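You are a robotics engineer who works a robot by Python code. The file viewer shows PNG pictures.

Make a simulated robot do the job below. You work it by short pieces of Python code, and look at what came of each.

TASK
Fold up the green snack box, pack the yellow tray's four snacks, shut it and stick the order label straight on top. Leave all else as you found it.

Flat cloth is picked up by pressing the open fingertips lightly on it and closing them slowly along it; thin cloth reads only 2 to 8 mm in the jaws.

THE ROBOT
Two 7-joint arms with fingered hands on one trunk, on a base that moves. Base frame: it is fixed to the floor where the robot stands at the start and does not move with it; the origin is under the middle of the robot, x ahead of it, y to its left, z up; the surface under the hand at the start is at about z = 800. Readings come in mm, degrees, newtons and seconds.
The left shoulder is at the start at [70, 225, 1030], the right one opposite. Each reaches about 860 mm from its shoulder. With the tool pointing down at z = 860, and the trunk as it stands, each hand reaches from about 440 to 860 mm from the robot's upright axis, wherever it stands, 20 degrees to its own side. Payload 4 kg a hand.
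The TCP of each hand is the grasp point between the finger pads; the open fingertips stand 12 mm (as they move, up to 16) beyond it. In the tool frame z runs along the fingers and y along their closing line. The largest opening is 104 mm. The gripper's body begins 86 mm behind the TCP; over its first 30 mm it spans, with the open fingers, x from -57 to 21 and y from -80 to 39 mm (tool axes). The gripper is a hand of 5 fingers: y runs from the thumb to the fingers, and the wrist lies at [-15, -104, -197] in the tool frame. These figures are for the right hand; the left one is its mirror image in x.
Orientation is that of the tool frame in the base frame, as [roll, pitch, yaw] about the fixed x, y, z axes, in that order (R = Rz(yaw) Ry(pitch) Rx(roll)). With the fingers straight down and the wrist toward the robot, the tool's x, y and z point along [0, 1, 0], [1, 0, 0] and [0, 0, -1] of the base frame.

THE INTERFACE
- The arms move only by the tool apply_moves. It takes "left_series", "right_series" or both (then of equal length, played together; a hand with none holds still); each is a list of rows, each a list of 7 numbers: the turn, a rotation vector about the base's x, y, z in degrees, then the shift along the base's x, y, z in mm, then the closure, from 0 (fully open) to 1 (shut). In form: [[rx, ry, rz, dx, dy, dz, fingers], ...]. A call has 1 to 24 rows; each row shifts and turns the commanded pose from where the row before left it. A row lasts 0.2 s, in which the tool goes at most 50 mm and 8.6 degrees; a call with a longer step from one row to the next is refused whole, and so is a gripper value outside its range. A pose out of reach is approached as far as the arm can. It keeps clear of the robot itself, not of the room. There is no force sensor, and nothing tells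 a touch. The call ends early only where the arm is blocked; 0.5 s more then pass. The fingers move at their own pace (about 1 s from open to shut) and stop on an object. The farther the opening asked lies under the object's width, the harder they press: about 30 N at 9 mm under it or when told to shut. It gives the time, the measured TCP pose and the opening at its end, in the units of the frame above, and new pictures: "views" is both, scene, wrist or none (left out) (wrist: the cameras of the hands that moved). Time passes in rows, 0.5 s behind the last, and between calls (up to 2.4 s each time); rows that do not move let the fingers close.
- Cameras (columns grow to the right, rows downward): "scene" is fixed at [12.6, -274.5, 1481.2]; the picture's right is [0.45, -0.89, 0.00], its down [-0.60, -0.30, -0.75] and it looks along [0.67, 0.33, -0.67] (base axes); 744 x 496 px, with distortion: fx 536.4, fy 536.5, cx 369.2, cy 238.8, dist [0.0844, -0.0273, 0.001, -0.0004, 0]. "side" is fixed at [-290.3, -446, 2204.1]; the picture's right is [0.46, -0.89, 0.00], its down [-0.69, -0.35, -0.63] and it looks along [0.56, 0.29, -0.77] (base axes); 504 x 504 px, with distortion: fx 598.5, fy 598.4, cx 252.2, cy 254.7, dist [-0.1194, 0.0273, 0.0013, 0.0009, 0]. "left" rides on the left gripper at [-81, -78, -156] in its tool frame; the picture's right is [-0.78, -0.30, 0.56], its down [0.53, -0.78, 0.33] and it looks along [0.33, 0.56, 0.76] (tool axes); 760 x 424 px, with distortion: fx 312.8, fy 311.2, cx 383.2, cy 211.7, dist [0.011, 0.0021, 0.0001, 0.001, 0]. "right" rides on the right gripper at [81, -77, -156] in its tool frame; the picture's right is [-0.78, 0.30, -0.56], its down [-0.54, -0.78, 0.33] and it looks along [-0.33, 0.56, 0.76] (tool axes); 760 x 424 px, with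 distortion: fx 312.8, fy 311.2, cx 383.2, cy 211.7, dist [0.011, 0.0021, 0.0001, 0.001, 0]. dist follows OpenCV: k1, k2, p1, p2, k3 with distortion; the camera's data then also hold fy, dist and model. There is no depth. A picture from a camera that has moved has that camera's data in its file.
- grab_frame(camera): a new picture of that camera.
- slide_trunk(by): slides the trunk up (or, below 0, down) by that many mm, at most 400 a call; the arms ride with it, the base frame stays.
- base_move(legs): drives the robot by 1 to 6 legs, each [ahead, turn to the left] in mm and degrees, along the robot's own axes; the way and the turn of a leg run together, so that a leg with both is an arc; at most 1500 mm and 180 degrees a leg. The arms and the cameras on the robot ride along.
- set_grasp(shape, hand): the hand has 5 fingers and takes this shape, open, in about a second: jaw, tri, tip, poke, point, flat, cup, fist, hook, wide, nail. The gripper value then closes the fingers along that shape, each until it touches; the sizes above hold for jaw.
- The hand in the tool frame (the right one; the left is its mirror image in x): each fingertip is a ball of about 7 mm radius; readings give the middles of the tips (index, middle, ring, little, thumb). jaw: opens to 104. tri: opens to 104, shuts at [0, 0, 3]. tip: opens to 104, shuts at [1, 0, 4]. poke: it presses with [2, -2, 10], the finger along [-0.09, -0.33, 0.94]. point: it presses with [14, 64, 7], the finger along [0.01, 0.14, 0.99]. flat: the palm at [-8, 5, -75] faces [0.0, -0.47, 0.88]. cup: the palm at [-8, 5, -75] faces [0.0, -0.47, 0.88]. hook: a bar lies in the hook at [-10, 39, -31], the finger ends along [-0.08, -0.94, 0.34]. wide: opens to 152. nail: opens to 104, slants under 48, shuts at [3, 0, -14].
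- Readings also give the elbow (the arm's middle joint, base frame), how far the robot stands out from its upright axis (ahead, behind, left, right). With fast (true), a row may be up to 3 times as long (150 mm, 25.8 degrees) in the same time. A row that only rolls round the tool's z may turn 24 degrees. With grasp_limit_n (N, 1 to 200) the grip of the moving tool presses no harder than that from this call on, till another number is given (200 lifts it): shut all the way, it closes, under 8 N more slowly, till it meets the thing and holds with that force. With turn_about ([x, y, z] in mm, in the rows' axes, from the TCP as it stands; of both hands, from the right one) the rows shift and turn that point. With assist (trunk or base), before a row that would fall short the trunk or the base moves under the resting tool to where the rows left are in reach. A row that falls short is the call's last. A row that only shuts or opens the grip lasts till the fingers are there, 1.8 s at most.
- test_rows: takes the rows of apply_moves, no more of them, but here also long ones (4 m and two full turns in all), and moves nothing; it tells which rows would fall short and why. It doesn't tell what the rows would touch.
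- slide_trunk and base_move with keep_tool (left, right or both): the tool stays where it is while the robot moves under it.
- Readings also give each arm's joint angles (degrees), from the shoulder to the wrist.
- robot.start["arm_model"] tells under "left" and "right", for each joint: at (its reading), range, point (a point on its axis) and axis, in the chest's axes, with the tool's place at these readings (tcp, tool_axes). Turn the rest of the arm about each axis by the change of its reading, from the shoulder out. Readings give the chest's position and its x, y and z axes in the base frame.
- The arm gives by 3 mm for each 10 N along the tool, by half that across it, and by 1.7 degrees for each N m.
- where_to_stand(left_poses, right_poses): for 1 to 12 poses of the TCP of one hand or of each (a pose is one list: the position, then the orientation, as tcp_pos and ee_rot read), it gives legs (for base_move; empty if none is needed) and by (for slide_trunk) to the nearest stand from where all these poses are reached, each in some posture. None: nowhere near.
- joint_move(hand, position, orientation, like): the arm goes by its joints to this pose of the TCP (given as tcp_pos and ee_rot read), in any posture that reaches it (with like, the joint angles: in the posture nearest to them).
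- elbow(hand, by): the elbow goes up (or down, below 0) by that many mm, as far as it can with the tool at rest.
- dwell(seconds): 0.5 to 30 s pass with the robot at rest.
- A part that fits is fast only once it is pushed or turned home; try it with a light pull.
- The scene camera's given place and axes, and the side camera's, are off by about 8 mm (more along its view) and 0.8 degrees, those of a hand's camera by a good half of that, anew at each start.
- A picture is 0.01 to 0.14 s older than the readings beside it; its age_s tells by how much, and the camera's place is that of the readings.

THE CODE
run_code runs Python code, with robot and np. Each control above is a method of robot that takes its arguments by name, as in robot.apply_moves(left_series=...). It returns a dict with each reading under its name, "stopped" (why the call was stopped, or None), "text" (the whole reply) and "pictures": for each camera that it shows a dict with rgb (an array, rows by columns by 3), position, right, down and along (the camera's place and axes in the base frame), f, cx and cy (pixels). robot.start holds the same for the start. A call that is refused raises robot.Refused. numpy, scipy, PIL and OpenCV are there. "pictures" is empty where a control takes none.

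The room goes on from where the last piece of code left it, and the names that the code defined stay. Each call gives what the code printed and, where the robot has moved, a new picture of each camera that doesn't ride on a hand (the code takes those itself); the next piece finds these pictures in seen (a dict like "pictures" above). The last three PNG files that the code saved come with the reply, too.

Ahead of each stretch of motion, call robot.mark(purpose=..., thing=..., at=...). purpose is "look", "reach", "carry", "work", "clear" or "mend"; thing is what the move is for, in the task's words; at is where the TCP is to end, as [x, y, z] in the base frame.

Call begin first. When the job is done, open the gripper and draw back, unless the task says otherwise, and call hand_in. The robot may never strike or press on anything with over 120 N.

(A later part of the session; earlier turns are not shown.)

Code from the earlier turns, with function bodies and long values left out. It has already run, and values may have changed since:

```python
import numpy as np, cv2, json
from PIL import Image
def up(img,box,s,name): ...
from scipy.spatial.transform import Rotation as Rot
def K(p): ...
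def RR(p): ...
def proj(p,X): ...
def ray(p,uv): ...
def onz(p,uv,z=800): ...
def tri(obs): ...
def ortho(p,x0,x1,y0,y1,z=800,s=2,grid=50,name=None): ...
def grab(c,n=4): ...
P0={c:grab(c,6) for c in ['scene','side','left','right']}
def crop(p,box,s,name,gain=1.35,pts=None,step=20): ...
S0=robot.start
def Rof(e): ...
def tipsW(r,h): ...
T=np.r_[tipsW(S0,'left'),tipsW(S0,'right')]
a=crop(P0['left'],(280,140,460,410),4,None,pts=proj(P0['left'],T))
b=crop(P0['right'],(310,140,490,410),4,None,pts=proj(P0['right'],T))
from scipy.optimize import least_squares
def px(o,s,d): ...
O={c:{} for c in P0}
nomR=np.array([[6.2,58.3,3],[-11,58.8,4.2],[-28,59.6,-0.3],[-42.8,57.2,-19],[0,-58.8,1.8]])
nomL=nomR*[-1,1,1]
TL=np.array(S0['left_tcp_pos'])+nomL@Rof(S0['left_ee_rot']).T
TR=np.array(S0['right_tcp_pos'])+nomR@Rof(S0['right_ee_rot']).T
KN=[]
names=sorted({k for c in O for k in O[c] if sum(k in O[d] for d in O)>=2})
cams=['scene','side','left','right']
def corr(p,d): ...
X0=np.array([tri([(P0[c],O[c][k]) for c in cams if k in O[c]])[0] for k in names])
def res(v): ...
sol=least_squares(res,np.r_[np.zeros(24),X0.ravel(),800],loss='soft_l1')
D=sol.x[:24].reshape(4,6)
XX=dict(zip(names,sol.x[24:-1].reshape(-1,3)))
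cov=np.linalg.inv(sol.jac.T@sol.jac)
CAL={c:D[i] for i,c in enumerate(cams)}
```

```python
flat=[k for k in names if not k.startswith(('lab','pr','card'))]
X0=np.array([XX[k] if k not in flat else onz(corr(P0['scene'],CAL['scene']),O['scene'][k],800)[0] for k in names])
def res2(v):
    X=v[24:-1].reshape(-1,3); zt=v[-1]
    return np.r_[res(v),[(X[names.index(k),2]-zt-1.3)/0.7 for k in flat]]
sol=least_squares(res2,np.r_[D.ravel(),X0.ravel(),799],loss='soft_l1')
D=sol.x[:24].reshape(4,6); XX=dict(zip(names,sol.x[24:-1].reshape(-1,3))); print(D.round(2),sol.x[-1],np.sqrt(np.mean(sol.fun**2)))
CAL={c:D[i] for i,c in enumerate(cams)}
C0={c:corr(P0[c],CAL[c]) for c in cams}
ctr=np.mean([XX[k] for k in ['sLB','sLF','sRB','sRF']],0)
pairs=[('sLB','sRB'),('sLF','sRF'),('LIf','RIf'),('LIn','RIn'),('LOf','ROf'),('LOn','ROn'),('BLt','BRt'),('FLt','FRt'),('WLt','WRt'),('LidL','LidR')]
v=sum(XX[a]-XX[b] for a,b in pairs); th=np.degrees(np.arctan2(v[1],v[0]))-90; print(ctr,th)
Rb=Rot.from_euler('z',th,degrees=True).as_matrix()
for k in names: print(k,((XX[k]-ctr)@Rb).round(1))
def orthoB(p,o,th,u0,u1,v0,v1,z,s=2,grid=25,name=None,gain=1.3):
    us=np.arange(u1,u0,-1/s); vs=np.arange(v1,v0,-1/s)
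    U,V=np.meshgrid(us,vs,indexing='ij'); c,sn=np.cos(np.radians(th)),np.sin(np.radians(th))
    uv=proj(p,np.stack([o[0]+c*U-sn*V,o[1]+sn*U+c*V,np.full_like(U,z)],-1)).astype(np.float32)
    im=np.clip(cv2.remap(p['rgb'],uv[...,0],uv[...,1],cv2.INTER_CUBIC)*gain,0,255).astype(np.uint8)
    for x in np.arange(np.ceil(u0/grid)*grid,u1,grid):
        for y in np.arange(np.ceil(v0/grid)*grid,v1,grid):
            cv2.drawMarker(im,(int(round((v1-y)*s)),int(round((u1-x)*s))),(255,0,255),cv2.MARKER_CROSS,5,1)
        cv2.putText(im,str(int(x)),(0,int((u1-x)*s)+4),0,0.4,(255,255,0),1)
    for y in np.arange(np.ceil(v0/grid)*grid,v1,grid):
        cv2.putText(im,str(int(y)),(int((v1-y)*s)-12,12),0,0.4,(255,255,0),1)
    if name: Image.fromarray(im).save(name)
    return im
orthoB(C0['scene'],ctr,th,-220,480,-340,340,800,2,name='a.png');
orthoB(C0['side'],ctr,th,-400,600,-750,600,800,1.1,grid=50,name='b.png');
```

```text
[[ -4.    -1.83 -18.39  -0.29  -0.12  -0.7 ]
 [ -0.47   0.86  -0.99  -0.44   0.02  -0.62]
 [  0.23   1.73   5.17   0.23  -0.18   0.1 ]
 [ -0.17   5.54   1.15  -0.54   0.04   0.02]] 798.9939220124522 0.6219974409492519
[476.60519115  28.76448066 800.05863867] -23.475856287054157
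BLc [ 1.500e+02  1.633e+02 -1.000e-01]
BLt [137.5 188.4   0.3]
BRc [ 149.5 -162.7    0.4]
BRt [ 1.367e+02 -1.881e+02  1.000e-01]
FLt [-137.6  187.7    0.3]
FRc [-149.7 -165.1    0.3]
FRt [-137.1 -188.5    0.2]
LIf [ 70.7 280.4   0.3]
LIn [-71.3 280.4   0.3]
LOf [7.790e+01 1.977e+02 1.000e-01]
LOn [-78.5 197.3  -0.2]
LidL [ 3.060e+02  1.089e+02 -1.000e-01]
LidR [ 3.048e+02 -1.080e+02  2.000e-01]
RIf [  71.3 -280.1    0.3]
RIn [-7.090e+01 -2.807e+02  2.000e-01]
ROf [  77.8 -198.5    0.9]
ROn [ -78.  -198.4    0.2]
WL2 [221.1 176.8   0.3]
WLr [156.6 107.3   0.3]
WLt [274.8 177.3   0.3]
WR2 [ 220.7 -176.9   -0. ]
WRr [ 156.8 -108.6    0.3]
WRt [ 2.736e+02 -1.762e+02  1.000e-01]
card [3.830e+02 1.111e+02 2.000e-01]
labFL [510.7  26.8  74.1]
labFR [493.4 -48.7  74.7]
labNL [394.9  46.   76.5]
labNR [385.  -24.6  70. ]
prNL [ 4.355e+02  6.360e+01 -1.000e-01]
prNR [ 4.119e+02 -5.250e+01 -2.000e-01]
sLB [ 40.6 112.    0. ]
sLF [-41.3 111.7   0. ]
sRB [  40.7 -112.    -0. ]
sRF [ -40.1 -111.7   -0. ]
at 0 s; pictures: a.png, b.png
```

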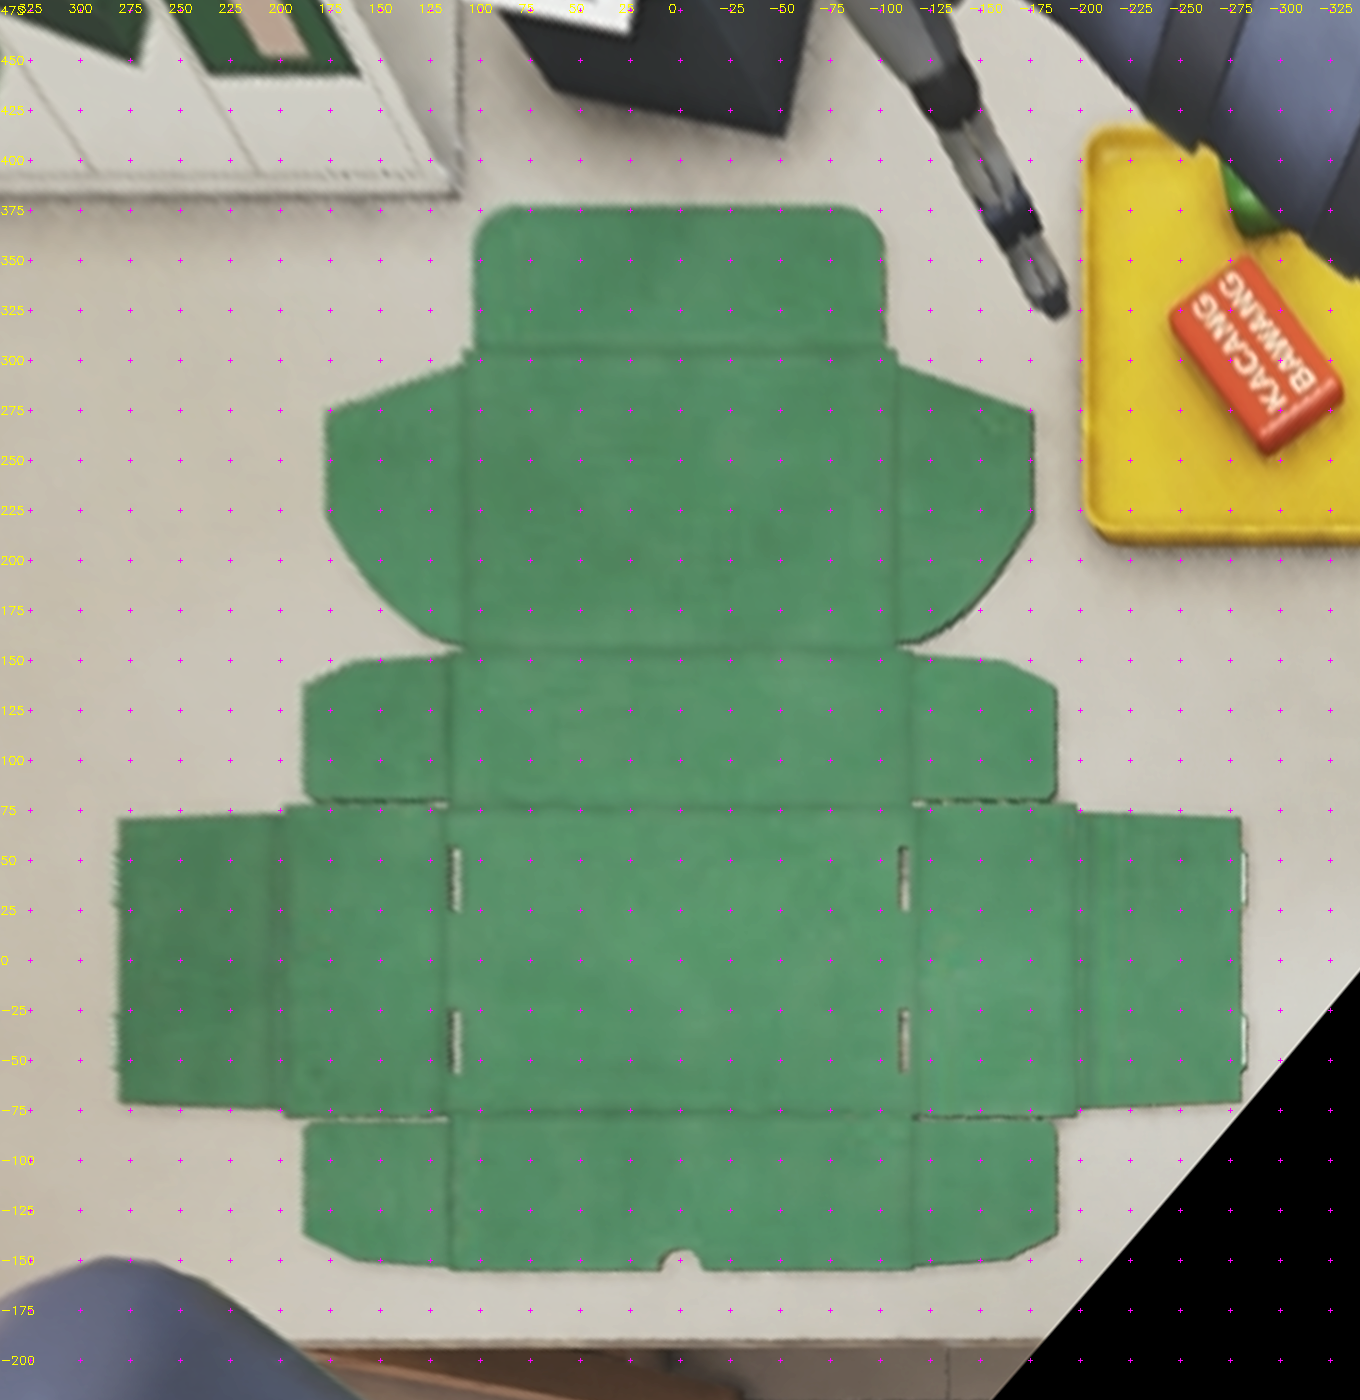

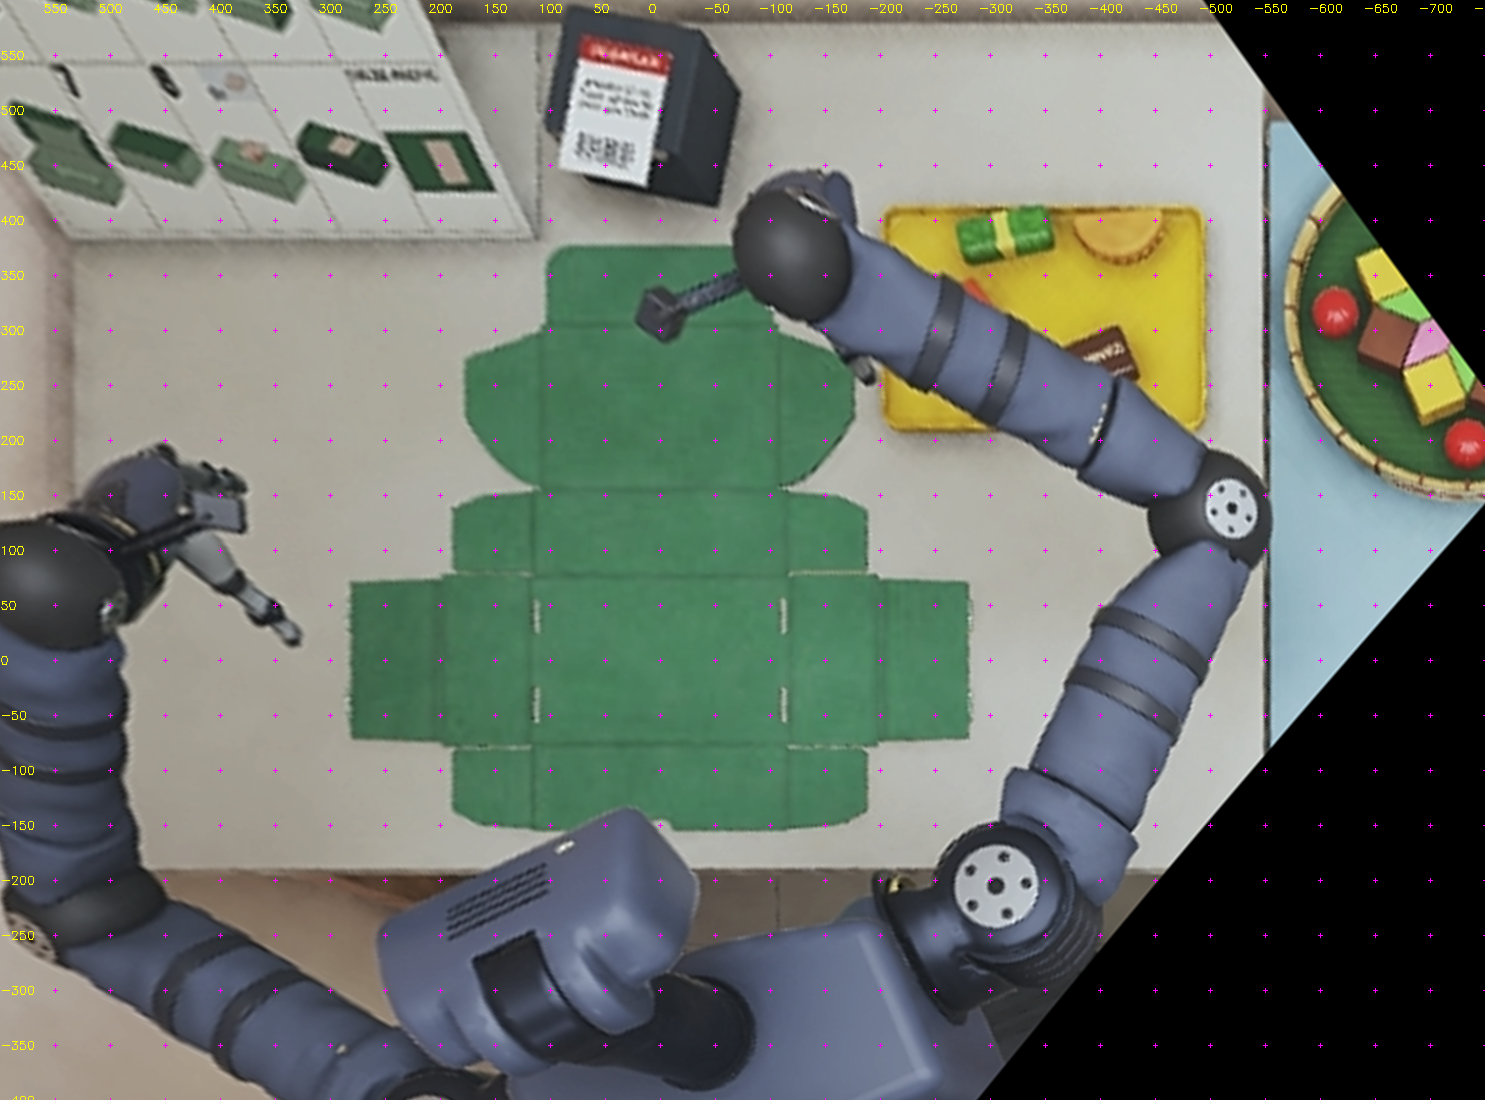

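```python
a=crop(C0['left'],(390,340,450,400),12,None,gain=1.5,pts=proj(C0['left'],TL[4]),step=10); b=crop(C0['right'],(320,335,380,395),12,None,gain=1.8,pts=proj(C0['right'],TR[4]),step=10)
Image.fromarray(np.hstack([a,b])).save('a.png')
a=crop(C0['scene'],(200,155,240,195),18,None,gain=1.5,pts=proj(C0['scene'],TL[4]),step=10); b=crop(C0['scene'],(532,268,572,308),18,None,gain=1.8,pts=proj(C0['scene'],TR[4]),step=10)
Image.fromarray(np.hstack([a,b])).save('b.png')
crop(C0['scene'],(90,0,300,200),6,'c.png',gain=1.7);
```

```text
at 0 s; pictures: a.png, b.png, c.png
```

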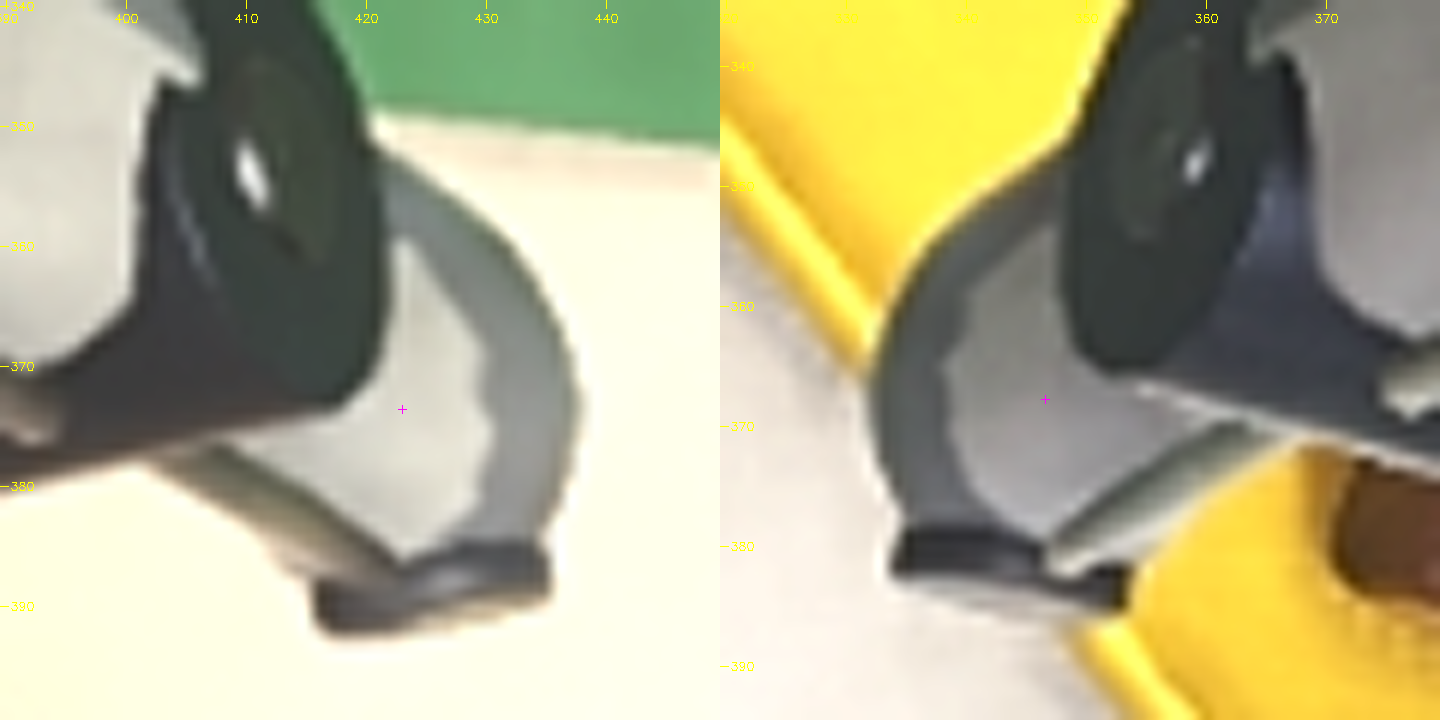

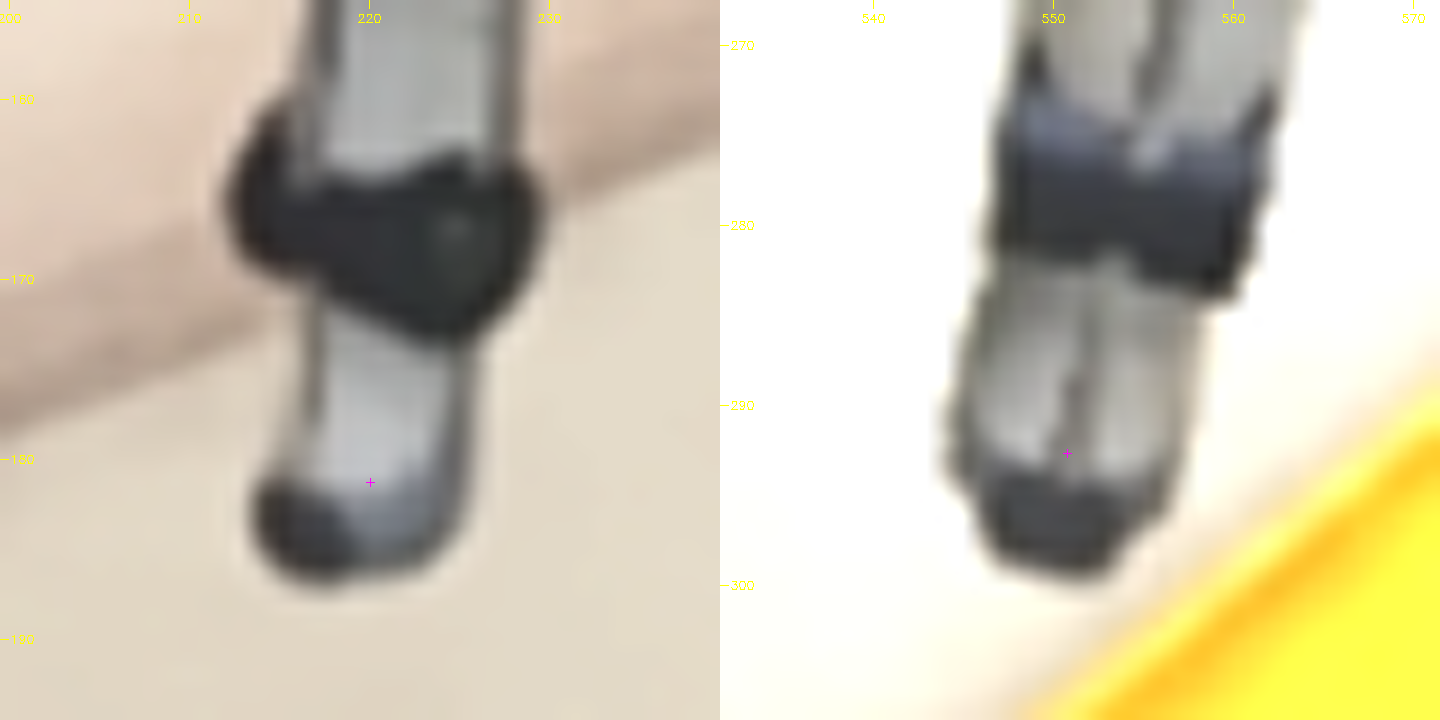

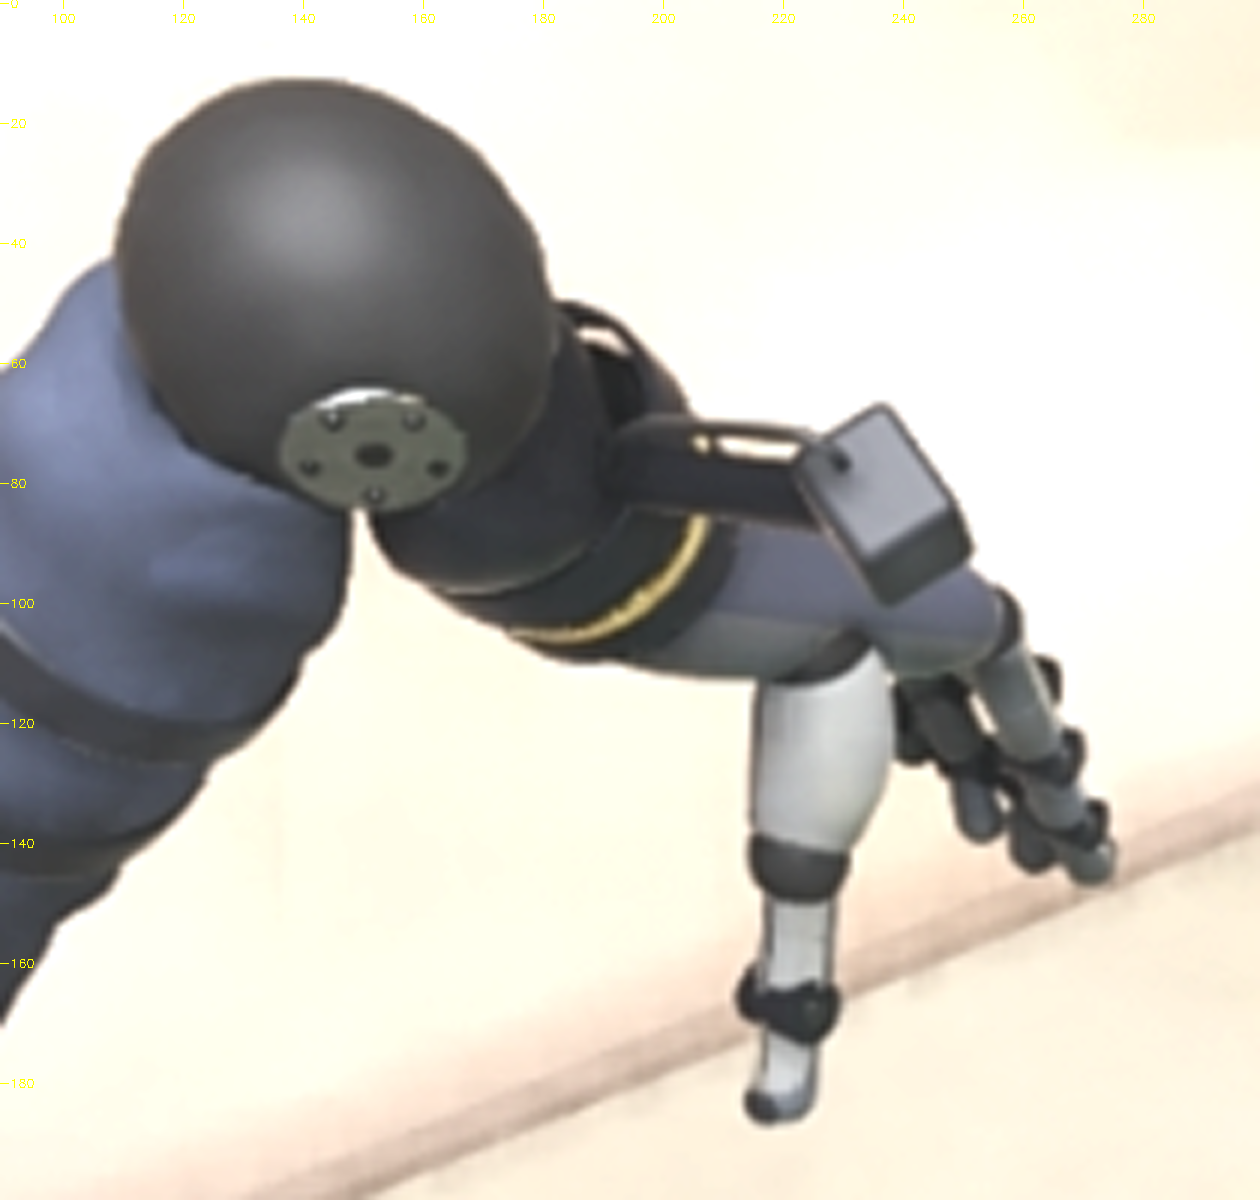

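```python
for h,uvh,uvs,uvd in [('left',(425.6,388.7),(216.2,183.9),(164.6,255.0)),('right',(343.8,381.8),(549.8,296.9),(342.2,323.5))]:
    X,e=tri([(C0[h],np.array(uvh)),(C0['scene'],np.array(uvs))]); print(h,((X-S0[h+'_tcp_pos'])@Rof(S0[h+'_ee_rot'])).round(1),e)
AM=robot.start['arm_model']
def rv(a,t):
    Kx=np.array([[0,-a[2],a[1]],[a[2],0,-a[0]],[-a[1],a[0],0]]); return np.eye(3)+np.sin(t)*Kx+(1-np.cos(t))*Kx@Kx
MD={h:dict(at=np.array(AM[h]['at']),rg=np.array(AM[h]['range']),pt=np.array(AM[h]['point']),ax=np.array([np.array(a)/np.linalg.norm(a) for a in AM[h]['axis']]),tcp=np.array(AM[h]['tcp']),R=np.array(AM[h]['tool_axes']).T) for h in AM}
def fk(h,q,full=False):
    m=MD[h]; R=np.eye(3); t=np.zeros(3); pts=[]; axs=[]
    for i in range(7):
        pts.append(R@m['pt'][i]+t); axs.append(R@m['ax'][i])
        Ri=rv(m['ax'][i],np.radians(q[i]-m['at'][i])); t=t+R@(m['pt'][i]-Ri@m['pt'][i]); R=R@Ri
    if full: return R@m['tcp']+t,R@m['R'],np.array(pts),np.array(axs)
    return R@m['tcp']+t,R@m['R']
def ik(h,p,R,q0,it=120,mid=0.02):
    m=MD[h]; q=np.array(q0,float); lo,hi=m['rg'].T; 
    for k in range(it):
        pp,Rr,pts,axs=fk(h,q,True)
        e=np.r_[(p-pp)/200,Rot.from_matrix(R@Rr.T).as_rotvec()]
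        if np.linalg.norm(e)<1e-3 and k>0: break
        J=np.r_[np.cross(axs,pp-pts).T/200,axs.T]
        w=np.ones(7)
        for rep in range(3):
            Jw=J*w; dq=w*(Jw.T@np.linalg.solve(Jw@Jw.T+1e-3*np.eye(6),e))
            blk=((q>=hi-1e-6)&(dq>0))|((q<=lo+1e-6)&(dq<0))
            if not blk.any(): break
            w[blk]=0
        n=np.abs(dq).max()
        if n>0.25: dq*=0.25/n
        q=np.clip(q+np.degrees(dq),lo,hi)
    return q,np.linalg.norm(e[:3])*200,np.degrees(np.linalg.norm(e[3:])),pts
# table frame: u ahead (square to table), v left, w = height above the table
TH=th; O3=np.array([ctr[0],ctr[1],799.0]); RB=Rot.from_euler('z',TH,degrees=True).as_matrix()
def W(p): return O3+np.asarray(p,float)@RB.T
def Tb(X): return (np.asarray(X,float)-O3)@RB
RDOWN=np.array([[0,1,0],[1,0,0],[0,0,-1.]]).T
def ori(yaw=0,tilt=0,lean=0):
    # table-frame tool orientation: tilt>0 swings the fingers toward tool +y (wrist lower), lean about the horizontal closing line, then yaw
    return Rot.from_euler('z',yaw,degrees=True).as_matrix()@Rot.from_euler('x',lean,degrees=True).as_matrix()@Rot.from_euler('y',-tilt,degrees=True).as_matrix()@RDOWN
print(ori(0,35).round(2)); print(Tb([0,0,1030]))
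def reach(h,p,R,stand,q0=None):
    u,v,hd,zc=stand; Rc=Rot.from_euler('z',hd,degrees=True).as_matrix(); c=np.array([u,v,zc])
    q,ep,er,pts=ik(h,(np.array(p)-c)@Rc,Rc.T@R,MD[h]['at'] if q0 is None else q0)
    return q,ep,er,pts@Rc.T+c
TH_T=np.array([0,-59,2.])
tests={'R front scoop':('right',[-160,-40,10],ori(0,35),TH_T),'L front scoop':('left',[-160,40,10],ori(0,35),TH_T),
'R side scoop':('right',[0,-285,10],ori(90,35),TH_T),'L side scoop':('left',[0,285,10],ori(-90,35),TH_T),
'R wing scoop':('right',[245,-180,10],ori(90,35),TH_T),'L wing scoop':('left',[245,180,10],ori(-90,35),TH_T),
'R inner':('right',[0,-100,30],ori(90,0),0*TH_T),'L inner':('left',[0,100,30],ori(-90,0),0*TH_T),
'R inner hi':('right',[0,-100,170],ori(90,0),0*TH_T),'L inner hi':('left',[0,100,170],ori(-90,0),0*TH_T),
'R hold':('right',[0,-50,10],ori(45,0),0*TH_T),'L hold':('left',[0,50,10],ori(-45,0),0*TH_T),
'R hold0':('right',[0,-50,10],ori(0,0),0*TH_T),'L hold0':('left',[0,50,10],ori(0,0),0*TH_T),
'R snack':('right',[380,-420,20],ori(0,0),0*TH_T),'R label':('right',[400,0,75],ori(0,80),0*TH_T)}
for stand in [(-425,-216,23.5,231),(-540,-60,0,231),(-540,-60,0,380),(-560,-200,15,380)]:
    print(stand)
    for k,(h,p,R,off) in tests.items():
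        q,ep,er,pts=reach(h,np.array(p)-R@off,R,stand); print('  ',k,q.round(0),round(ep),round(er),'elbow',pts[3].round(0))
```

```text
left [  1.9 -65.    2.9] [0.1291062576911955, 0.04513720845586097]
right [ -0.8 -65.1   2.5] [1.2405024479167202, 0.5054858056250064]
[[ 0.    0.82  0.57]
 [ 1.    0.    0.  ]
 [ 0.    0.57 -0.82]]
[-425.69694297 -216.24526891  231.        ]
(-425, -216, 23.5, 231)
   R front scoop [ 118.  -23. -113.  123. -104.  115.  -16.] 7 3 elbow [ -86. -155.  363.]
   L front scoop [ 42.  71. -72. 144. -11. -39.  82.] 51 10 elbow [-489.  334.  140.]
   R side scoop [ -25.  125.  -14.  131. -125.  -38. -158.] 0 0 elbow [ -75. -607.  390.]
   L side scoop [  78.   31.  -74.   27.  144. -115. -104.] 0 0 elbow [-248.  274.  176.]
   R wing scoop [ 110.   41. -145.   72. -145.  -48. -117.] 0 0 elbow [  39. -485.  302.]
   L wing scoop [  78.    7.  -35.   19.  105. -102.  -95.] 111 8 elbow [-151.  156.  208.]
   R inner [  75.   47.  -74.  122. -100.   63. -172.] 0 0 elbow [  34. -510.  176.]
   L inner [ 64.  31. -48.  84.  98. -99. -64.] 0 0 elbow [-267.  267.  113.]
   R inner hi [  80.   38.  -51.  117.  -89.   86. -170.] 0 0 elbow [  51. -462.  197.]
   L inner hi [  78.   26.  -42.   79.  104. -111.  -54.] 0 0 elbow [-228.  257.  181.]
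   R hold [  68.   29.  -72.  125. -137.   91. -116.] 0 0 elbow [  42. -415.  126.]
   L hold [ 57.  37. -51. 109.  75. -77. -10.] 0 0 elbow [-310.  284.   93.]
   R hold0 [  80.   16.  -85.  117. -132.  115.  -66.] 0 0 elbow [  49. -333.  175.]
   L hold0 [ 59.  36. -59. 121.  46. -87.  47.] 0 0 elbow [-300.  281.   98.]
   R snack [  68.   58.  -56.   70. -125.   68. -148.] 0 0 elbow [   1. -572.  171.]
   R label [  83.  -11. -147.   26. -164.   73.  -48.] 7 9 elbow [  -9. -201.  173.]
(-540, -60, 0, 231)
   R front scoop [ 102.    1. -116.  133. -151.  115.  -48.] 0 0 elbow [-145. -275.  289.]
   L front scoop [  67.   33.  -95.  144.   -8. -115.   90.] 19 3 elbow [-205.  326.  118.]
   R side scoop [ 111.   46. -141.   80. -163.  -63. -116.] 0 0 elbow [-243. -515.  300.]
   L side scoop [ 47.  46. -22.  65. 122. -98. -78.] 0 0 elbow [-287.  398.   84.]
   R wing scoop [  84.    4. -147.    2. -142.  -88.  -99.] 86 3 elbow [-142. -318.  215.]
   L wing scoop [ 76.  18. -32.  20. 106. -91. -91.] 87 7 elbow [-149.  237.  201.]
   R inner [ 129.   19. -147.  111.  -92.    0. -172.] 29 21 elbow [-214. -381.  416.]
   L inner [ 61.  38. -45.  88.  94. -89. -48.] 0 0 elbow [-229.  359.  113.]
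   R inner hi [  85.   46.  -65.  101.  -85.   72. -172.] 83 42 elbow [-221. -495.  176.]
   L inner hi [  76.   33.  -40.   83.   99. -103.  -40.] 0 0 elbow [-193.  336.  177.]
   R hold [  69.   25.  -68.  102. -122.   72. -154.] 0 0 elbow [-182. -410.  128.]
   L hold [ 58.  40. -52. 108.  64. -75.  11.] 0 0 elbow [-242.  366.  102.]
   R hold0 [  73.   17.  -75.  104. -141.   96. -104.] 0 0 elbow [-162. -363.  141.]
   L hold0 [ 63.  35. -62. 115.  39. -95.  64.] 0 0 elbow [-216.  338.  111.]
   R snack [  88.   16. -105.   14.  -85.   32. -172.] 68 17 elbow [-150. -363.  210.]
   R label [  77.  -23. -147.    2. -164.   44.  -51.] 102 17 elbow [-166. -167.  179.]
(-540, -60, 0, 380)
   R front scoop [  86.   -7. -137.  118. -164.  112.  -35.] 0 0 elbow [-146. -230.  344.]
   L front scoop [ 35.  41. -90. 131. -38. -90.  90.] 0 0 elbow [-321.  365.  163.]
   R side scoop [  89.   39. -140.   66. -156.  -66. -132.] 0 0 elbow [-206. -483.  361.]
   L side scoop [  42.   40.  -29.   47.  120.  -97. -100.] 0 0 elbow [-284.  371.  200.]
   R wing scoop [  74.    3. -147.    3. -141.  -82. -110.] 114 4 elbow [-150. -315.  304.]
   L wing scoop [  71.   13.  -35.    5.  107.  -90. -109.] 124 6 elbow [-174.  252.  261.]
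   R inner [ 104.   16. -147.   83. -164.  -26. -110.] 5 6 elbow [-155. -364.  440.]
   L inner [ 50.  38. -52.  82.  90. -75. -61.] 0 0 elbow [-257.  355.  214.]
   R inner hi [ 128.   19. -147.  111.  -92.    0. -172.] 28 20 elbow [-209. -380.  559.]
   L inner hi [ 60.  38. -45.  88.  94. -89. -49.] 0 0 elbow [-232.  359.  259.]
   R hold [  56.   25.  -75.   94. -134.   56. -156.] 0 0 elbow [-213. -407.  212.]
   L hold [ 46.  40. -61. 100.  54. -56.   7.] 0 0 elbow [-274.  363.  203.]
   R hold0 [  57.   17.  -81.   95. -157.   83. -102.] 0 0 elbow [-198. -361.  209.]
   L hold0 [ 48.  34. -69. 106.  23. -78.  66.] 0 0 elbow [-256.  336.  196.]
   R snack [  77.   16. -108.   14.  -82.   20. -172.] 101 15 elbow [-167. -384.  295.]
   R label [  68.  -22. -147.    2. -164.   49.  -48.] 149 24 elbow [-177. -170.  278.]
(-560, -200, 15, 380)
   R front scoop [  78.   -6. -124.  102. -162.  115.  -46.] 0 0 elbow [-142. -267.  299.]
   L front scoop [ 24.  49. -65. 124. -28. -53.  78.] 0 0 elbow [-514.  289.  172.]
   R side scoop [  94.   47. -143.   83. -144.  -49. -141.] 0 0 elbow [-147. -563.  380.]
   L side scoop [  64.   26.  -32.   19.  103. -110. -111.] 76 5 elbow [-293.  222.  291.]
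   R wing scoop [  78.   12. -147.   16. -136.  -70. -113.] 90 2 elbow [-128. -354.  265.]
   L wing scoop [  69.   10.  -36.   18.  103.  -92. -103.] 214 10 elbow [-247.  142.  306.]
   R inner [ 104.   16. -147.   83. -164.  -18.  -99.] 3 4 elbow [-109. -397.  441.]
   L inner [ 64.  19. -55.  43.  92. -87. -90.] 0 0 elbow [-295.  199.  249.]
   R inner hi [ 120.   36. -131.  102.  -89.   26. -172.] 65 23 elbow [-141. -529.  462.]
   L inner hi [ 73.  22. -50.  53.  93. -98. -76.] 0 0 elbow [-288.  219.  299.]
   R hold [  57.   22.  -75.   88. -142.   60. -142.] 0 0 elbow [-149. -433.  216.]
   L hold [ 53.  30. -60.  77.  73. -57. -26.] 0 0 elbow [-355.  241.  210.]
   R hold0 [  60.   12.  -80.   85. -157.   87.  -94.] 0 0 elbow [-148. -372.  218.]
   L hold0 [ 52.  30. -65.  90.  33. -64.  43.] 0 0 elbow [-361.  240.  203.]
   R snack [  74.   19.  -94.    6.  -90.   26. -172.] 65 10 elbow [-117. -420.  288.]
   R label [  67.  -16. -147.    2. -164.   55.  -47.] 169 18 elbow [-163. -243.  273.]
at 0 s; pictures: none, as the robot has not moved
```

```python
QL=np.array([60,38,-50,95,80,-85,-20.]); 
QR2=np.array([60,38,-50,95,80,-85,-20.])
for h in ['left','right']:
    p,R=fk(h,QL); print(h,p.round(0),R.round(2).tolist())
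def margin(h,q): lo,hi=MD[h]['rg'].T; return np.minimum(q-lo,hi-q).min()
Z=0*TH_T
tests={'R front scoop':('right',[-160,-50,10],ori(15,35),TH_T),'R front over':('right',[-40,-50,50],ori(15,10),TH_T),
'R side scoop':('right',[0,-285,10],ori(75,35),TH_T),'L side scoop':('left',[0,285,10],ori(-75,35),TH_T),
'R wing scoop':('right',[190,-158,10],ori(55,35),TH_T),'R back push':('right',[90,-90,60],ori(60,20),TH_T),
'R inner':('right',[0,-100,30],ori(90,0),Z),'L inner':('left',[0,100,30],ori(-90,0),Z),
'R inner hi':('right',[0,-100,170],ori(90,10),Z),'L inner hi':('left',[0,100,170],ori(-90,10),Z),
'R hold':('right',[0,-50,10],ori(45,0),Z),'L hold':('left',[0,50,10],ori(-45,0),Z),'L hold2':('left',[0,230,10],ori(-45,0),Z),
'R snack':('right',[380,-420,20],ori(-20,10),Z),'R label':('right',[400,0,75],ori(0,70),Z)}
for stand in [(-425,-216,23.5,231),(-480,-100,0,231),(-480,-100,0,330),(-520,-60,0,280),(-500,-160,10,300)]:
    print(stand)
    for k,(h,p,R,off) in tests.items():
        q,ep,er,pts=reach(h,np.array(p)-R@off,R,stand,QL); print('  ',k,q.round(0),round(ep),round(er),'elbow',pts[3].round(0))
```

```text
left [ 537.  146. -230.] [[0.92, 0.38, -0.1], [0.39, -0.91, 0.12], [-0.05, -0.15, -0.99]]
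right [ 537. -146. -230.] [[-0.92, 0.38, -0.1], [0.39, 0.91, -0.12], [0.05, -0.15, -0.99]]
(-425, -216, 23.5, 231)
   R front scoop [  20.   -7.  -78.  131.  -63. -115.   44.] 0 0 elbow [-192. -293.  -73.]
   R front over [  77.   17.  -77.  122.   35. -115.   94.] 0 0 elbow [  48. -340.  164.]
   R side scoop [ 61.  96. -83. 139. 152.  -6. -79.] 0 0 elbow [-152. -703.  241.]
   L side scoop [  61.   35.  -33.   48.  119. -104.  -85.] 0 0 elbow [-293.  283.  111.]
   R wing scoop [ 36.  45. -32. 108.  49. -39.  10.] 0 0 elbow [ -39. -540.   46.]
   R back push [ 55.  35. -46. 115.  46. -68.  25.] 0 0 elbow [  16. -464.   83.]
   R inner [ 55.  39. -50. 122.  72. -80.   3.] 0 0 elbow [  14. -483.   90.]
   L inner [ 64.  31. -49.  84.  99. -98. -64.] 0 0 elbow [-268.  269.  117.]
   R inner hi [ 68.  38. -39. 122.  86. -84.   8.] 0 0 elbow [  38. -472.  144.]
   L inner hi [  76.   28.  -41.   77.  112. -107.  -56.] 0 0 elbow [-241.  267.  172.]
   R hold [ 57.  25. -60. 125.  37. -98.  55.] 0 0 elbow [  18. -402.   71.]
   L hold [ 56.  37. -50. 109.  75. -78. -10.] 0 0 elbow [-310.  281.   88.]
   L hold2 [ 56.  48. -42.  88.  90. -81. -40.] 0 0 elbow [-359.  313.  114.]
   R snack [ 55.  53. -40.  79.  26. -78.  56.] 0 0 elbow [  -4. -557.  123.]
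   R label [ 54.  -8. -25.  38. -96. -48. 104.] 0 0 elbow [ -42. -233.   56.]
(-480, -100, 0, 231)
   R front scoop [  38.    6.  -82.  139.  -31. -109.   57.] 0 0 elbow [-205. -341.  -28.]
   R front over [  64.    9.  -64.  114.   25. -102.   62.] 0 0 elbow [-111. -360.   95.]
   R side scoop [ 30.  51. -25. 108. 112. -57. -51.] 0 0 elbow [-286. -575.   54.]
   L side scoop [ 25.  65. -15.  84. 136. -78. -77.] 0 0 elbow [-333.  423.  110.]
   R wing scoop [ 53.  20. -38.  75.  79. -45. -34.] 0 0 elbow [-149. -427.   56.]
   R back push [ 62.  18. -49.  91.  64. -62.  -4.] 0 0 elbow [-123. -412.   92.]
   R inner [ 62.  24. -53. 100.  83. -83. -25.] 0 0 elbow [-133. -444.   95.]
   L inner [ 54.  50. -41. 102.  99. -88. -46.] 0 0 elbow [-222.  370.  114.]
   R inner hi [ 72.  23. -43.  98.  95. -87. -20.] 0 0 elbow [-112. -441.  148.]
   L inner hi [ 66.  48. -33.  97. 112. -96. -39.] 0 0 elbow [-194.  363.  153.]
   R hold [ 60.  18. -61. 111.  47. -84.  32.] 0 0 elbow [-129. -410.   80.]
   L hold [ 50.  51. -46. 122.  66. -75.  13.] 0 0 elbow [-233.  371.  100.]
   L hold2 [ 36.  76. -33. 111.  92. -62. -19.] 0 0 elbow [-344.  443.  169.]
   R snack [ 84.  13. -76.  16.  52. -46.  33.] 23 1 elbow [ -81. -341.  211.]
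   R label [  74.  -23.  -45.    2. -104.  -42.  138.] 77 4 elbow [-118. -208.  130.]
(-480, -100, 0, 330)
   R front scoop [ 12.  13. -75. 130. -47. -81.  55.] 0 0 elbow [-339. -381.   12.]
   R front over [ 49.  11. -67. 112.  11. -93.  59.] 0 0 elbow [-158. -369.  121.]
   R side scoop [ 22.  47. -28. 100. 113. -54. -67.] 0 0 elbow [-308. -561.  123.]
   L side scoop [ 20.  60. -19.  77. 134. -77. -89.] 0 0 elbow [-333.  406.  174.]
   R wing scoop [ 46.  17. -38.  66.  86. -39. -51.] 0 0 elbow [-170. -411.  120.]
   R back push [ 52.  18. -51.  89.  61. -53. -11.] 0 0 elbow [-153. -414.  142.]
   R inner [ 52.  25. -57.  97.  77. -75. -32.] 0 0 elbow [-161. -449.  151.]
   L inner [ 44.  50. -45.  99.  94. -78. -55.] 0 0 elbow [-244.  369.  181.]
   R inner hi [ 60.  26. -47. 102.  89. -80. -27.] 0 0 elbow [-141. -458.  192.]
   L inner hi [ 53.  52. -35. 101. 108. -87. -48.] 0 0 elbow [-230.  377.  215.]
   R hold [ 48.  19. -64. 107.  37. -75.  27.] 0 0 elbow [-167. -415.  125.]
   L hold [ 38.  50. -50. 117.  56. -63.   9.] 0 0 elbow [-262.  369.  163.]
   L hold2 [ 27.  73. -38. 107.  86. -50. -24.] 0 0 elbow [-347.  437.  240.]
   R snack [ 77.  13. -99.  16.  67. -34.  43.] 48 1 elbow [ -91. -343.  247.]
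   R label [ 64. -20.  30.   2.  -1.  45. -38.] 135 8 elbow [-141. -205.  181.]
(-520, -60, 0, 280)
   R front scoop [ 22.  18. -69. 138. -32. -87.  52.] 0 0 elbow [-324. -368.  -14.]
   R front over [ 56.  16. -61. 111.  22. -92.  55.] 0 0 elbow [-177. -361.  111.]
   R side scoop [ 31.  48. -26.  93. 116. -62. -65.] 0 0 elbow [-318. -523.   92.]
   L side scoop [ 31.  55. -21.  78. 127. -76. -78.] 0 0 elbow [-334.  431.  121.]
   R wing scoop [ 54.  17. -34.  57.  90. -47. -56.] 0 0 elbow [-182. -371.  107.]
   R back push [ 58.  20. -47.  82.  70. -58. -18.] 0 0 elbow [-175. -382.  125.]
   R inner [ 58.  27. -53.  92.  84. -81. -38.] 0 0 elbow [-187. -420.  131.]
   L inner [ 54.  41. -47.  93.  92. -84. -49.] 0 0 elbow [-232.  372.  142.]
   R inner hi [ 67.  27. -43.  92.  95. -86. -32.] 0 0 elbow [-168. -423.  177.]
   L inner hi [ 64.  41. -38.  92. 105. -91. -43.] 0 0 elbow [-212.  373.  183.]
   R hold [ 55.  23. -60. 105.  47. -76.  22.] 0 0 elbow [-191. -400.  109.]
   L hold [ 49.  41. -51. 111.  58. -71.  11.] 0 0 elbow [-246.  370.  121.]
   L hold2 [ 39.  63. -39. 105.  81. -63. -16.] 0 0 elbow [-338.  455.  167.]
   R snack [ 79.  17. -98.  16.  71. -36.  37.] 99 2 elbow [-129. -321.  210.]
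   R label [ 63. -23.  24.  16.   4.  32. -37.] 91 4 elbow [-151. -179.  187.]
(-500, -160, 10, 300)
   R front scoop [ 25.   8. -78. 127. -43. -98.  60.] 0 0 elbow [-248. -373.    2.]
   R front over [ 54.  12. -64. 109.  14. -98.  64.] 0 0 elbow [-117. -371.  117.]
   R side scoop [ 17.  55. -24. 109. 111. -43. -57.] 0 0 elbow [-273. -619.  119.]
   L side scoop [ 48.  43. -29.  52. 121. -94. -89.] 0 0 elbow [-314.  322.  148.]
   R wing scoop [ 46.  25. -37.  74.  77. -36. -35.] 0 0 elbow [-144. -455.   99.]
   R back push [ 54.  23. -49.  91.  56. -55.  -1.] 0 0 elbow [-117. -436.  128.]
   R inner [ 54.  28. -54.  99.  75. -75. -24.] 0 0 elbow [-123. -467.  135.]
   L inner [ 56.  37. -48.  82.  95. -89. -64.] 0 0 elbow [-273.  300.  161.]
   R inner hi [ 63.  30. -44. 103.  87. -80. -19.] 0 0 elbow [-102. -471.  179.]
   L inner hi [ 66.  37. -40.  81. 107. -98. -57.] 0 0 elbow [-253.  304.  204.]
   R hold [ 52.  21. -62. 107.  37. -79.  35.] 0 0 elbow [-125. -424.  114.]
   L hold [ 48.  41. -50. 105.  66. -68.  -6.] 0 0 elbow [-309.  311.  136.]
   L hold2 [ 44.  55. -40.  90.  87. -68. -36.] 0 0 elbow [-368.  359.  169.]
   R snack [ 78.  19. -75.  16.  47. -42.  42.] 7 0 elbow [ -66. -364.  249.]
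   R label [ 65. -23.  52.  16. -16.  38. -40.] 100 5 elbow [-110. -232.  198.]
at 0 s; pictures: none, as the robot has not moved
```

```python
from scipy.spatial.transform import Slerp
CMD={h:[Tb(S0[h+'_tcp_pos']),RB.T@Rof(S0[h+'_ee_rot']),0.0] for h in ['left','right']}
LAST=[S0]
def wp(p,R=None,off=(0,0,0),g=None,n=None,v=45,w=8.0): return dict(p=np.array(p,float),R=R,off=np.array(off,float),g=g,n=n,v=v,w=w)
def poses(h,wps,start=None):
    p,R,g=start or CMD[h]; out=[]
    for k in wps:
        R1=R if k['R'] is None else k['R']; g1=g if k['g'] is None else k['g']; off=k['off']
        a=p+R@off; b=k['p']; rvv=Rot.from_matrix(R1@R.T).as_rotvec(); ang=np.degrees(np.linalg.norm(rvv))
        d=max(np.linalg.norm(b-a),np.linalg.norm(b-R1@off-p))
        n=k['n'] or max(1,int(np.ceil(max(d/k['v'],ang/k['w'])-1e-9)))
        for i in range(1,n+1):
            s=i/n; Ri=Rot.from_rotvec(rvv*s).as_matrix()@R
            out.append((a+(b-a)*s-Ri@off,Ri,g+(g1-g)*s))
        p,R,g=out[-1]
    return out
def rows(start,ps):
    p,R,g=start; o=[]
    for p1,R1,g1 in ps:
        o.append([float(x) for x in np.r_[RB@Rot.from_matrix(R1@R.T).as_rotvec(degrees=True),RB@(p1-p),np.clip(g1,0,1)]]); p,R=p1,R1
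    return o
def meas(h,r=None):
    r=r or LAST[0]; return Tb(r[h+'_tcp_pos']),RB.T@Rof(r[h+'_ee_rot'])
def tips(h,r=None):
    r=r or LAST[0]; return Tb(tipsW(r,h))
def report(r,hs=('left','right')):
    LAST[0]=r
    if r.get('stopped'): print('STOPPED',r['stopped']); print(r['text'][:600])
    for h in hs:
        p,R=meas(h,r); er=Rot.from_matrix(R@CMD[h][1].T).as_rotvec(degrees=True)
        print(f"t{r['t']:.1f} {h} tcp",p.round(1),'err',(p-CMD[h][0]).round(1),'rot',er.round(1),'w',r[h+'_grip_width'],'q',np.round(r[h+'_joint angles']).astype(int).tolist(),'elb',Tb(r[h+'_elbow']).round(0),'chest',r['chest position'][2])
        print('    tips',tips(h,r)[[0,1,4]].round(1).tolist(),'tool',np.array(r[h+'_fingertips'])[[0,1,4]].tolist())
def go(L=None,R=None,test=False,quiet=False,raw=False,**kw):
    ps={h:(w if raw else poses(h,w)) for h,w in (('left',L),('right',R)) if w}
    n=max(len(v) for v in ps.values())
    for h in ps: ps[h]=list(ps[h])+[ps[h][-1]]*(n-len(ps[h]))
    if test:
        st=max(1,int(np.ceil(n/24))); idx=list(range(st-1,n,st)); idx[-1]=n-1
        r=robot.test_rows(**{h+'_series':rows(CMD[h],[ps[h][i] for i in idx]) for h in ps}); print(n,'rows;',r['text']); return r
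    nc=int(np.ceil(n/24)); 
    for idx in np.array_split(np.arange(n),nc):
        a={h+'_series':rows(CMD[h],[ps[h][i] for i in idx]) for h in ps}
        r=robot.apply_moves(**a,**kw)
        for h in ps: CMD[h]=list(ps[h][idx[-1]])
        if r.get('stopped'): break
    LAST[0]=r
    if not quiet or r.get('stopped'): report(r,list(ps))
    return r
def mark(purpose,thing,p): robot.mark(purpose=purpose,thing=thing,at=[float(x) for x in W(p).round(0)])
def cam(c,n=3): return corr(grab(c,n),CAL[c])
NAIL=np.array([0,-66.2,8.3])
for zc in [231,300,380]:
    for yaw in [-15,-30,-45]:
        for v in [35,80]:
            R=ori(yaw,35); q,ep,er,pts=reach('left',np.array([-160,v,0])-R@NAIL,R,(-425,-216,23.5,zc),MD['left']['at']); print(zc,yaw,v,q.round(0),round(ep),round(er),pts[3].round(0))
R=ori(-30,35)
go(L=[wp([-175,50,40],R,NAIL),wp([-165,45,0],R,NAIL),wp([-100,45,60],ori(-30,10),NAIL)],test=True);
```

```text
231 -15 35 [  5.  57. -23. 144.  39. -36.  22.] 29 7 [-527.  282.   47.]
231 -15 80 [  1.  70. -19. 144.  35. -27.  33.] 16 4 [-555.  310.  115.]
231 -30 35 [ 14.  66. -32. 144.  54. -28.  12.] 10 3 [-521.  312.   97.]
231 -30 80 [ 12.  78. -30. 143.  56. -17.  14.] 0 0 [-548.  326.  161.]
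231 -45 35 [ 19.  67. -33. 141.  85. -29. -19.] 0 0 [-514.  317.  104.]
231 -45 80 [ 10.  72. -23. 136. 107. -29. -40.] 0 0 [-540.  319.  126.]
300 -15 35 [  3.  61. -41. 144.  -3. -32.  50.] 7 1 [-540.  286.  128.]
300 -15 80 [ -1.  69. -34. 143.  -1. -26.  55.] 0 0 [-559.  303.  172.]
300 -30 35 [  8.  65. -41. 141.  28. -21.  24.] 0 0 [-535.  302.  154.]
300 -30 80 [ 11.  75. -43. 137.  37. -10.  20.] 0 0 [-546.  321.  206.]
300 -45 35 [ 24.  69. -54. 135.  88. -15. -33.] 0 0 [-512.  321.  184.]
300 -45 80 [ 11.  71. -36. 130. 114. -22. -58.] 0 0 [-539.  316.  187.]
380 -15 35 [ -2.  57. -47. 134. -23. -26.  60.] 0 0 [-552.  266.  186.]
380 -15 80 [ -7.  61. -38. 131. -19. -18.  62.] 0 0 [-568.  277.  211.]
380 -30 35 [  5.  61. -49. 130.  12. -11.  29.] 0 0 [-538.  287.  209.]
380 -30 80 [  8.  68. -50. 126.  19.  -2.  28.] 0 0 [-541.  307.  246.]
380 -45 35 [  59.   66. -107.  125.   62.    9.  -11.] 0 0 [-451.  338.  298.]
380 -45 80 [  8.  65. -43. 120. 125. -21. -81.] 0 0 [-535.  301.  231.]
13 rows; left hand would fall short: row 6, 7, 8 (row 6: joint 4 at its end (1 is at the shoulder); short by 28.0 mm and 7.0 degrees; another posture of the arm reaches the last pose; with assist the robot looks for a place from which the rows are in reach)
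left fingertips at the last pose, as now bent (base frame): [[470.0, 9.0, 886.0], [485.0, 18.0, 885.0], [499.0, 28.0, 889.0], [507.0, 42.0, 907.0], [407.0, 105.0, 866.0]]
at 0 s; pictures: scene, side
```

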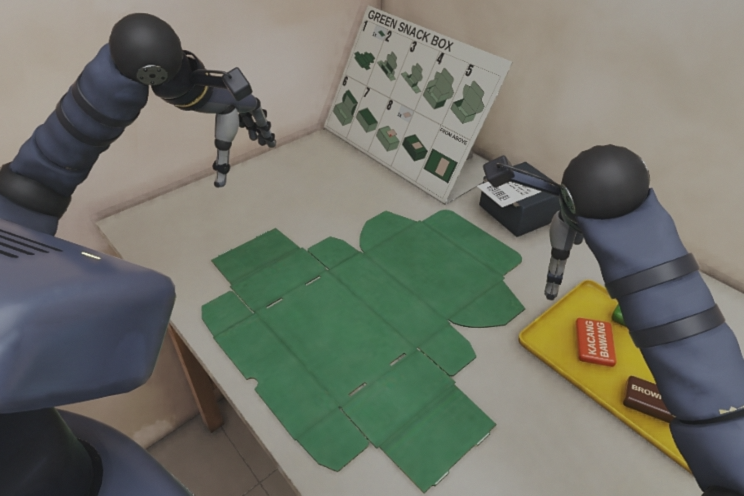

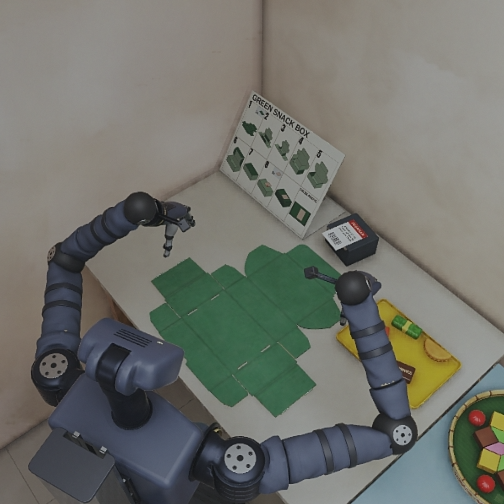

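```python
ST=(-425.7,-216.2,23.5,351)
def toT(p,R,stand):
    Rc=Rot.from_euler('z',stand[2],degrees=True).as_matrix(); return Rc@p+[stand[0],stand[1],stand[3]],Rc@R
RH=ori(75,-1)
q0,ep,er,_=reach('right',CMD['right'][0],CMD['right'][1],ST,MD['right']['at']); print(q0.round(),ep,er)
q1,ep,er,pts=reach('right',[5,-105,90],RH,ST,QL); print(q1.round(),ep,er,pts[3])
for qa in [q0,MD['right']['at']]:
  for s in np.linspace(0,1,9):
    p,R=toT(*fk('right',qa+(q1-qa)*s),ST); print(round(s,2),p.round(0),R[:,2].round(2))
print(CMD['left'][0],CMD['right'][0])
```

```text
[  70.   57.  -56.  109. -122.   83. -135.] 0.0009727781674579402 0.00012753590341764944
[ 48.  40. -54. 125.  56. -77.  18.] 0.030287226260843358 0.0037807328712055766 [  -6.04006945 -498.99310441  184.59332603]
0.0 [ 206. -240.  199.] [ 0.  0. -1.]
0.12 [ 118. -122.  221.] [-0.38  0.51 -0.77]
0.25 [ 48. -54. 301.] [-0.63  0.76 -0.16]
0.38 [ 42. -34. 389.] [-0.43  0.74  0.51]
0.5 [ 95. -39. 427.] [0.15 0.59 0.8 ]
0.62 [157. -47. 385.] [0.74 0.45 0.5 ]
0.75 [172. -51. 281.] [ 0.92  0.36 -0.17]
0.88 [115. -66. 166.] [ 0.59  0.22 -0.78]
1.0 [   5. -105.   90.] [-0.   -0.02 -1.  ]
0.0 [ 207. -240.  320.] [ 0. -0. -1.]
0.12 [ 125. -120.  323.] [-0.36  0.47 -0.81]
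0.25 [ 46. -52. 383.] [-0.68  0.7  -0.23]
0.38 [ 28. -33. 461.] [-0.56  0.68  0.47]
0.5 [ 79. -35. 494.] [0.01 0.55 0.83]
0.62 [149. -37. 445.] [0.66 0.47 0.59]
0.75 [174. -38. 324.] [ 0.91  0.41 -0.09]
0.88 [120. -55. 186.] [ 0.6   0.27 -0.75]
1.0 [   5. -105.   90.] [-0.   -0.02 -1.  ]
[-20.84001397 161.93752689 259.        ] [ 206.36610299 -240.45923057  199.        ]
at 0 s; pictures: none, as the robot has not moved
```

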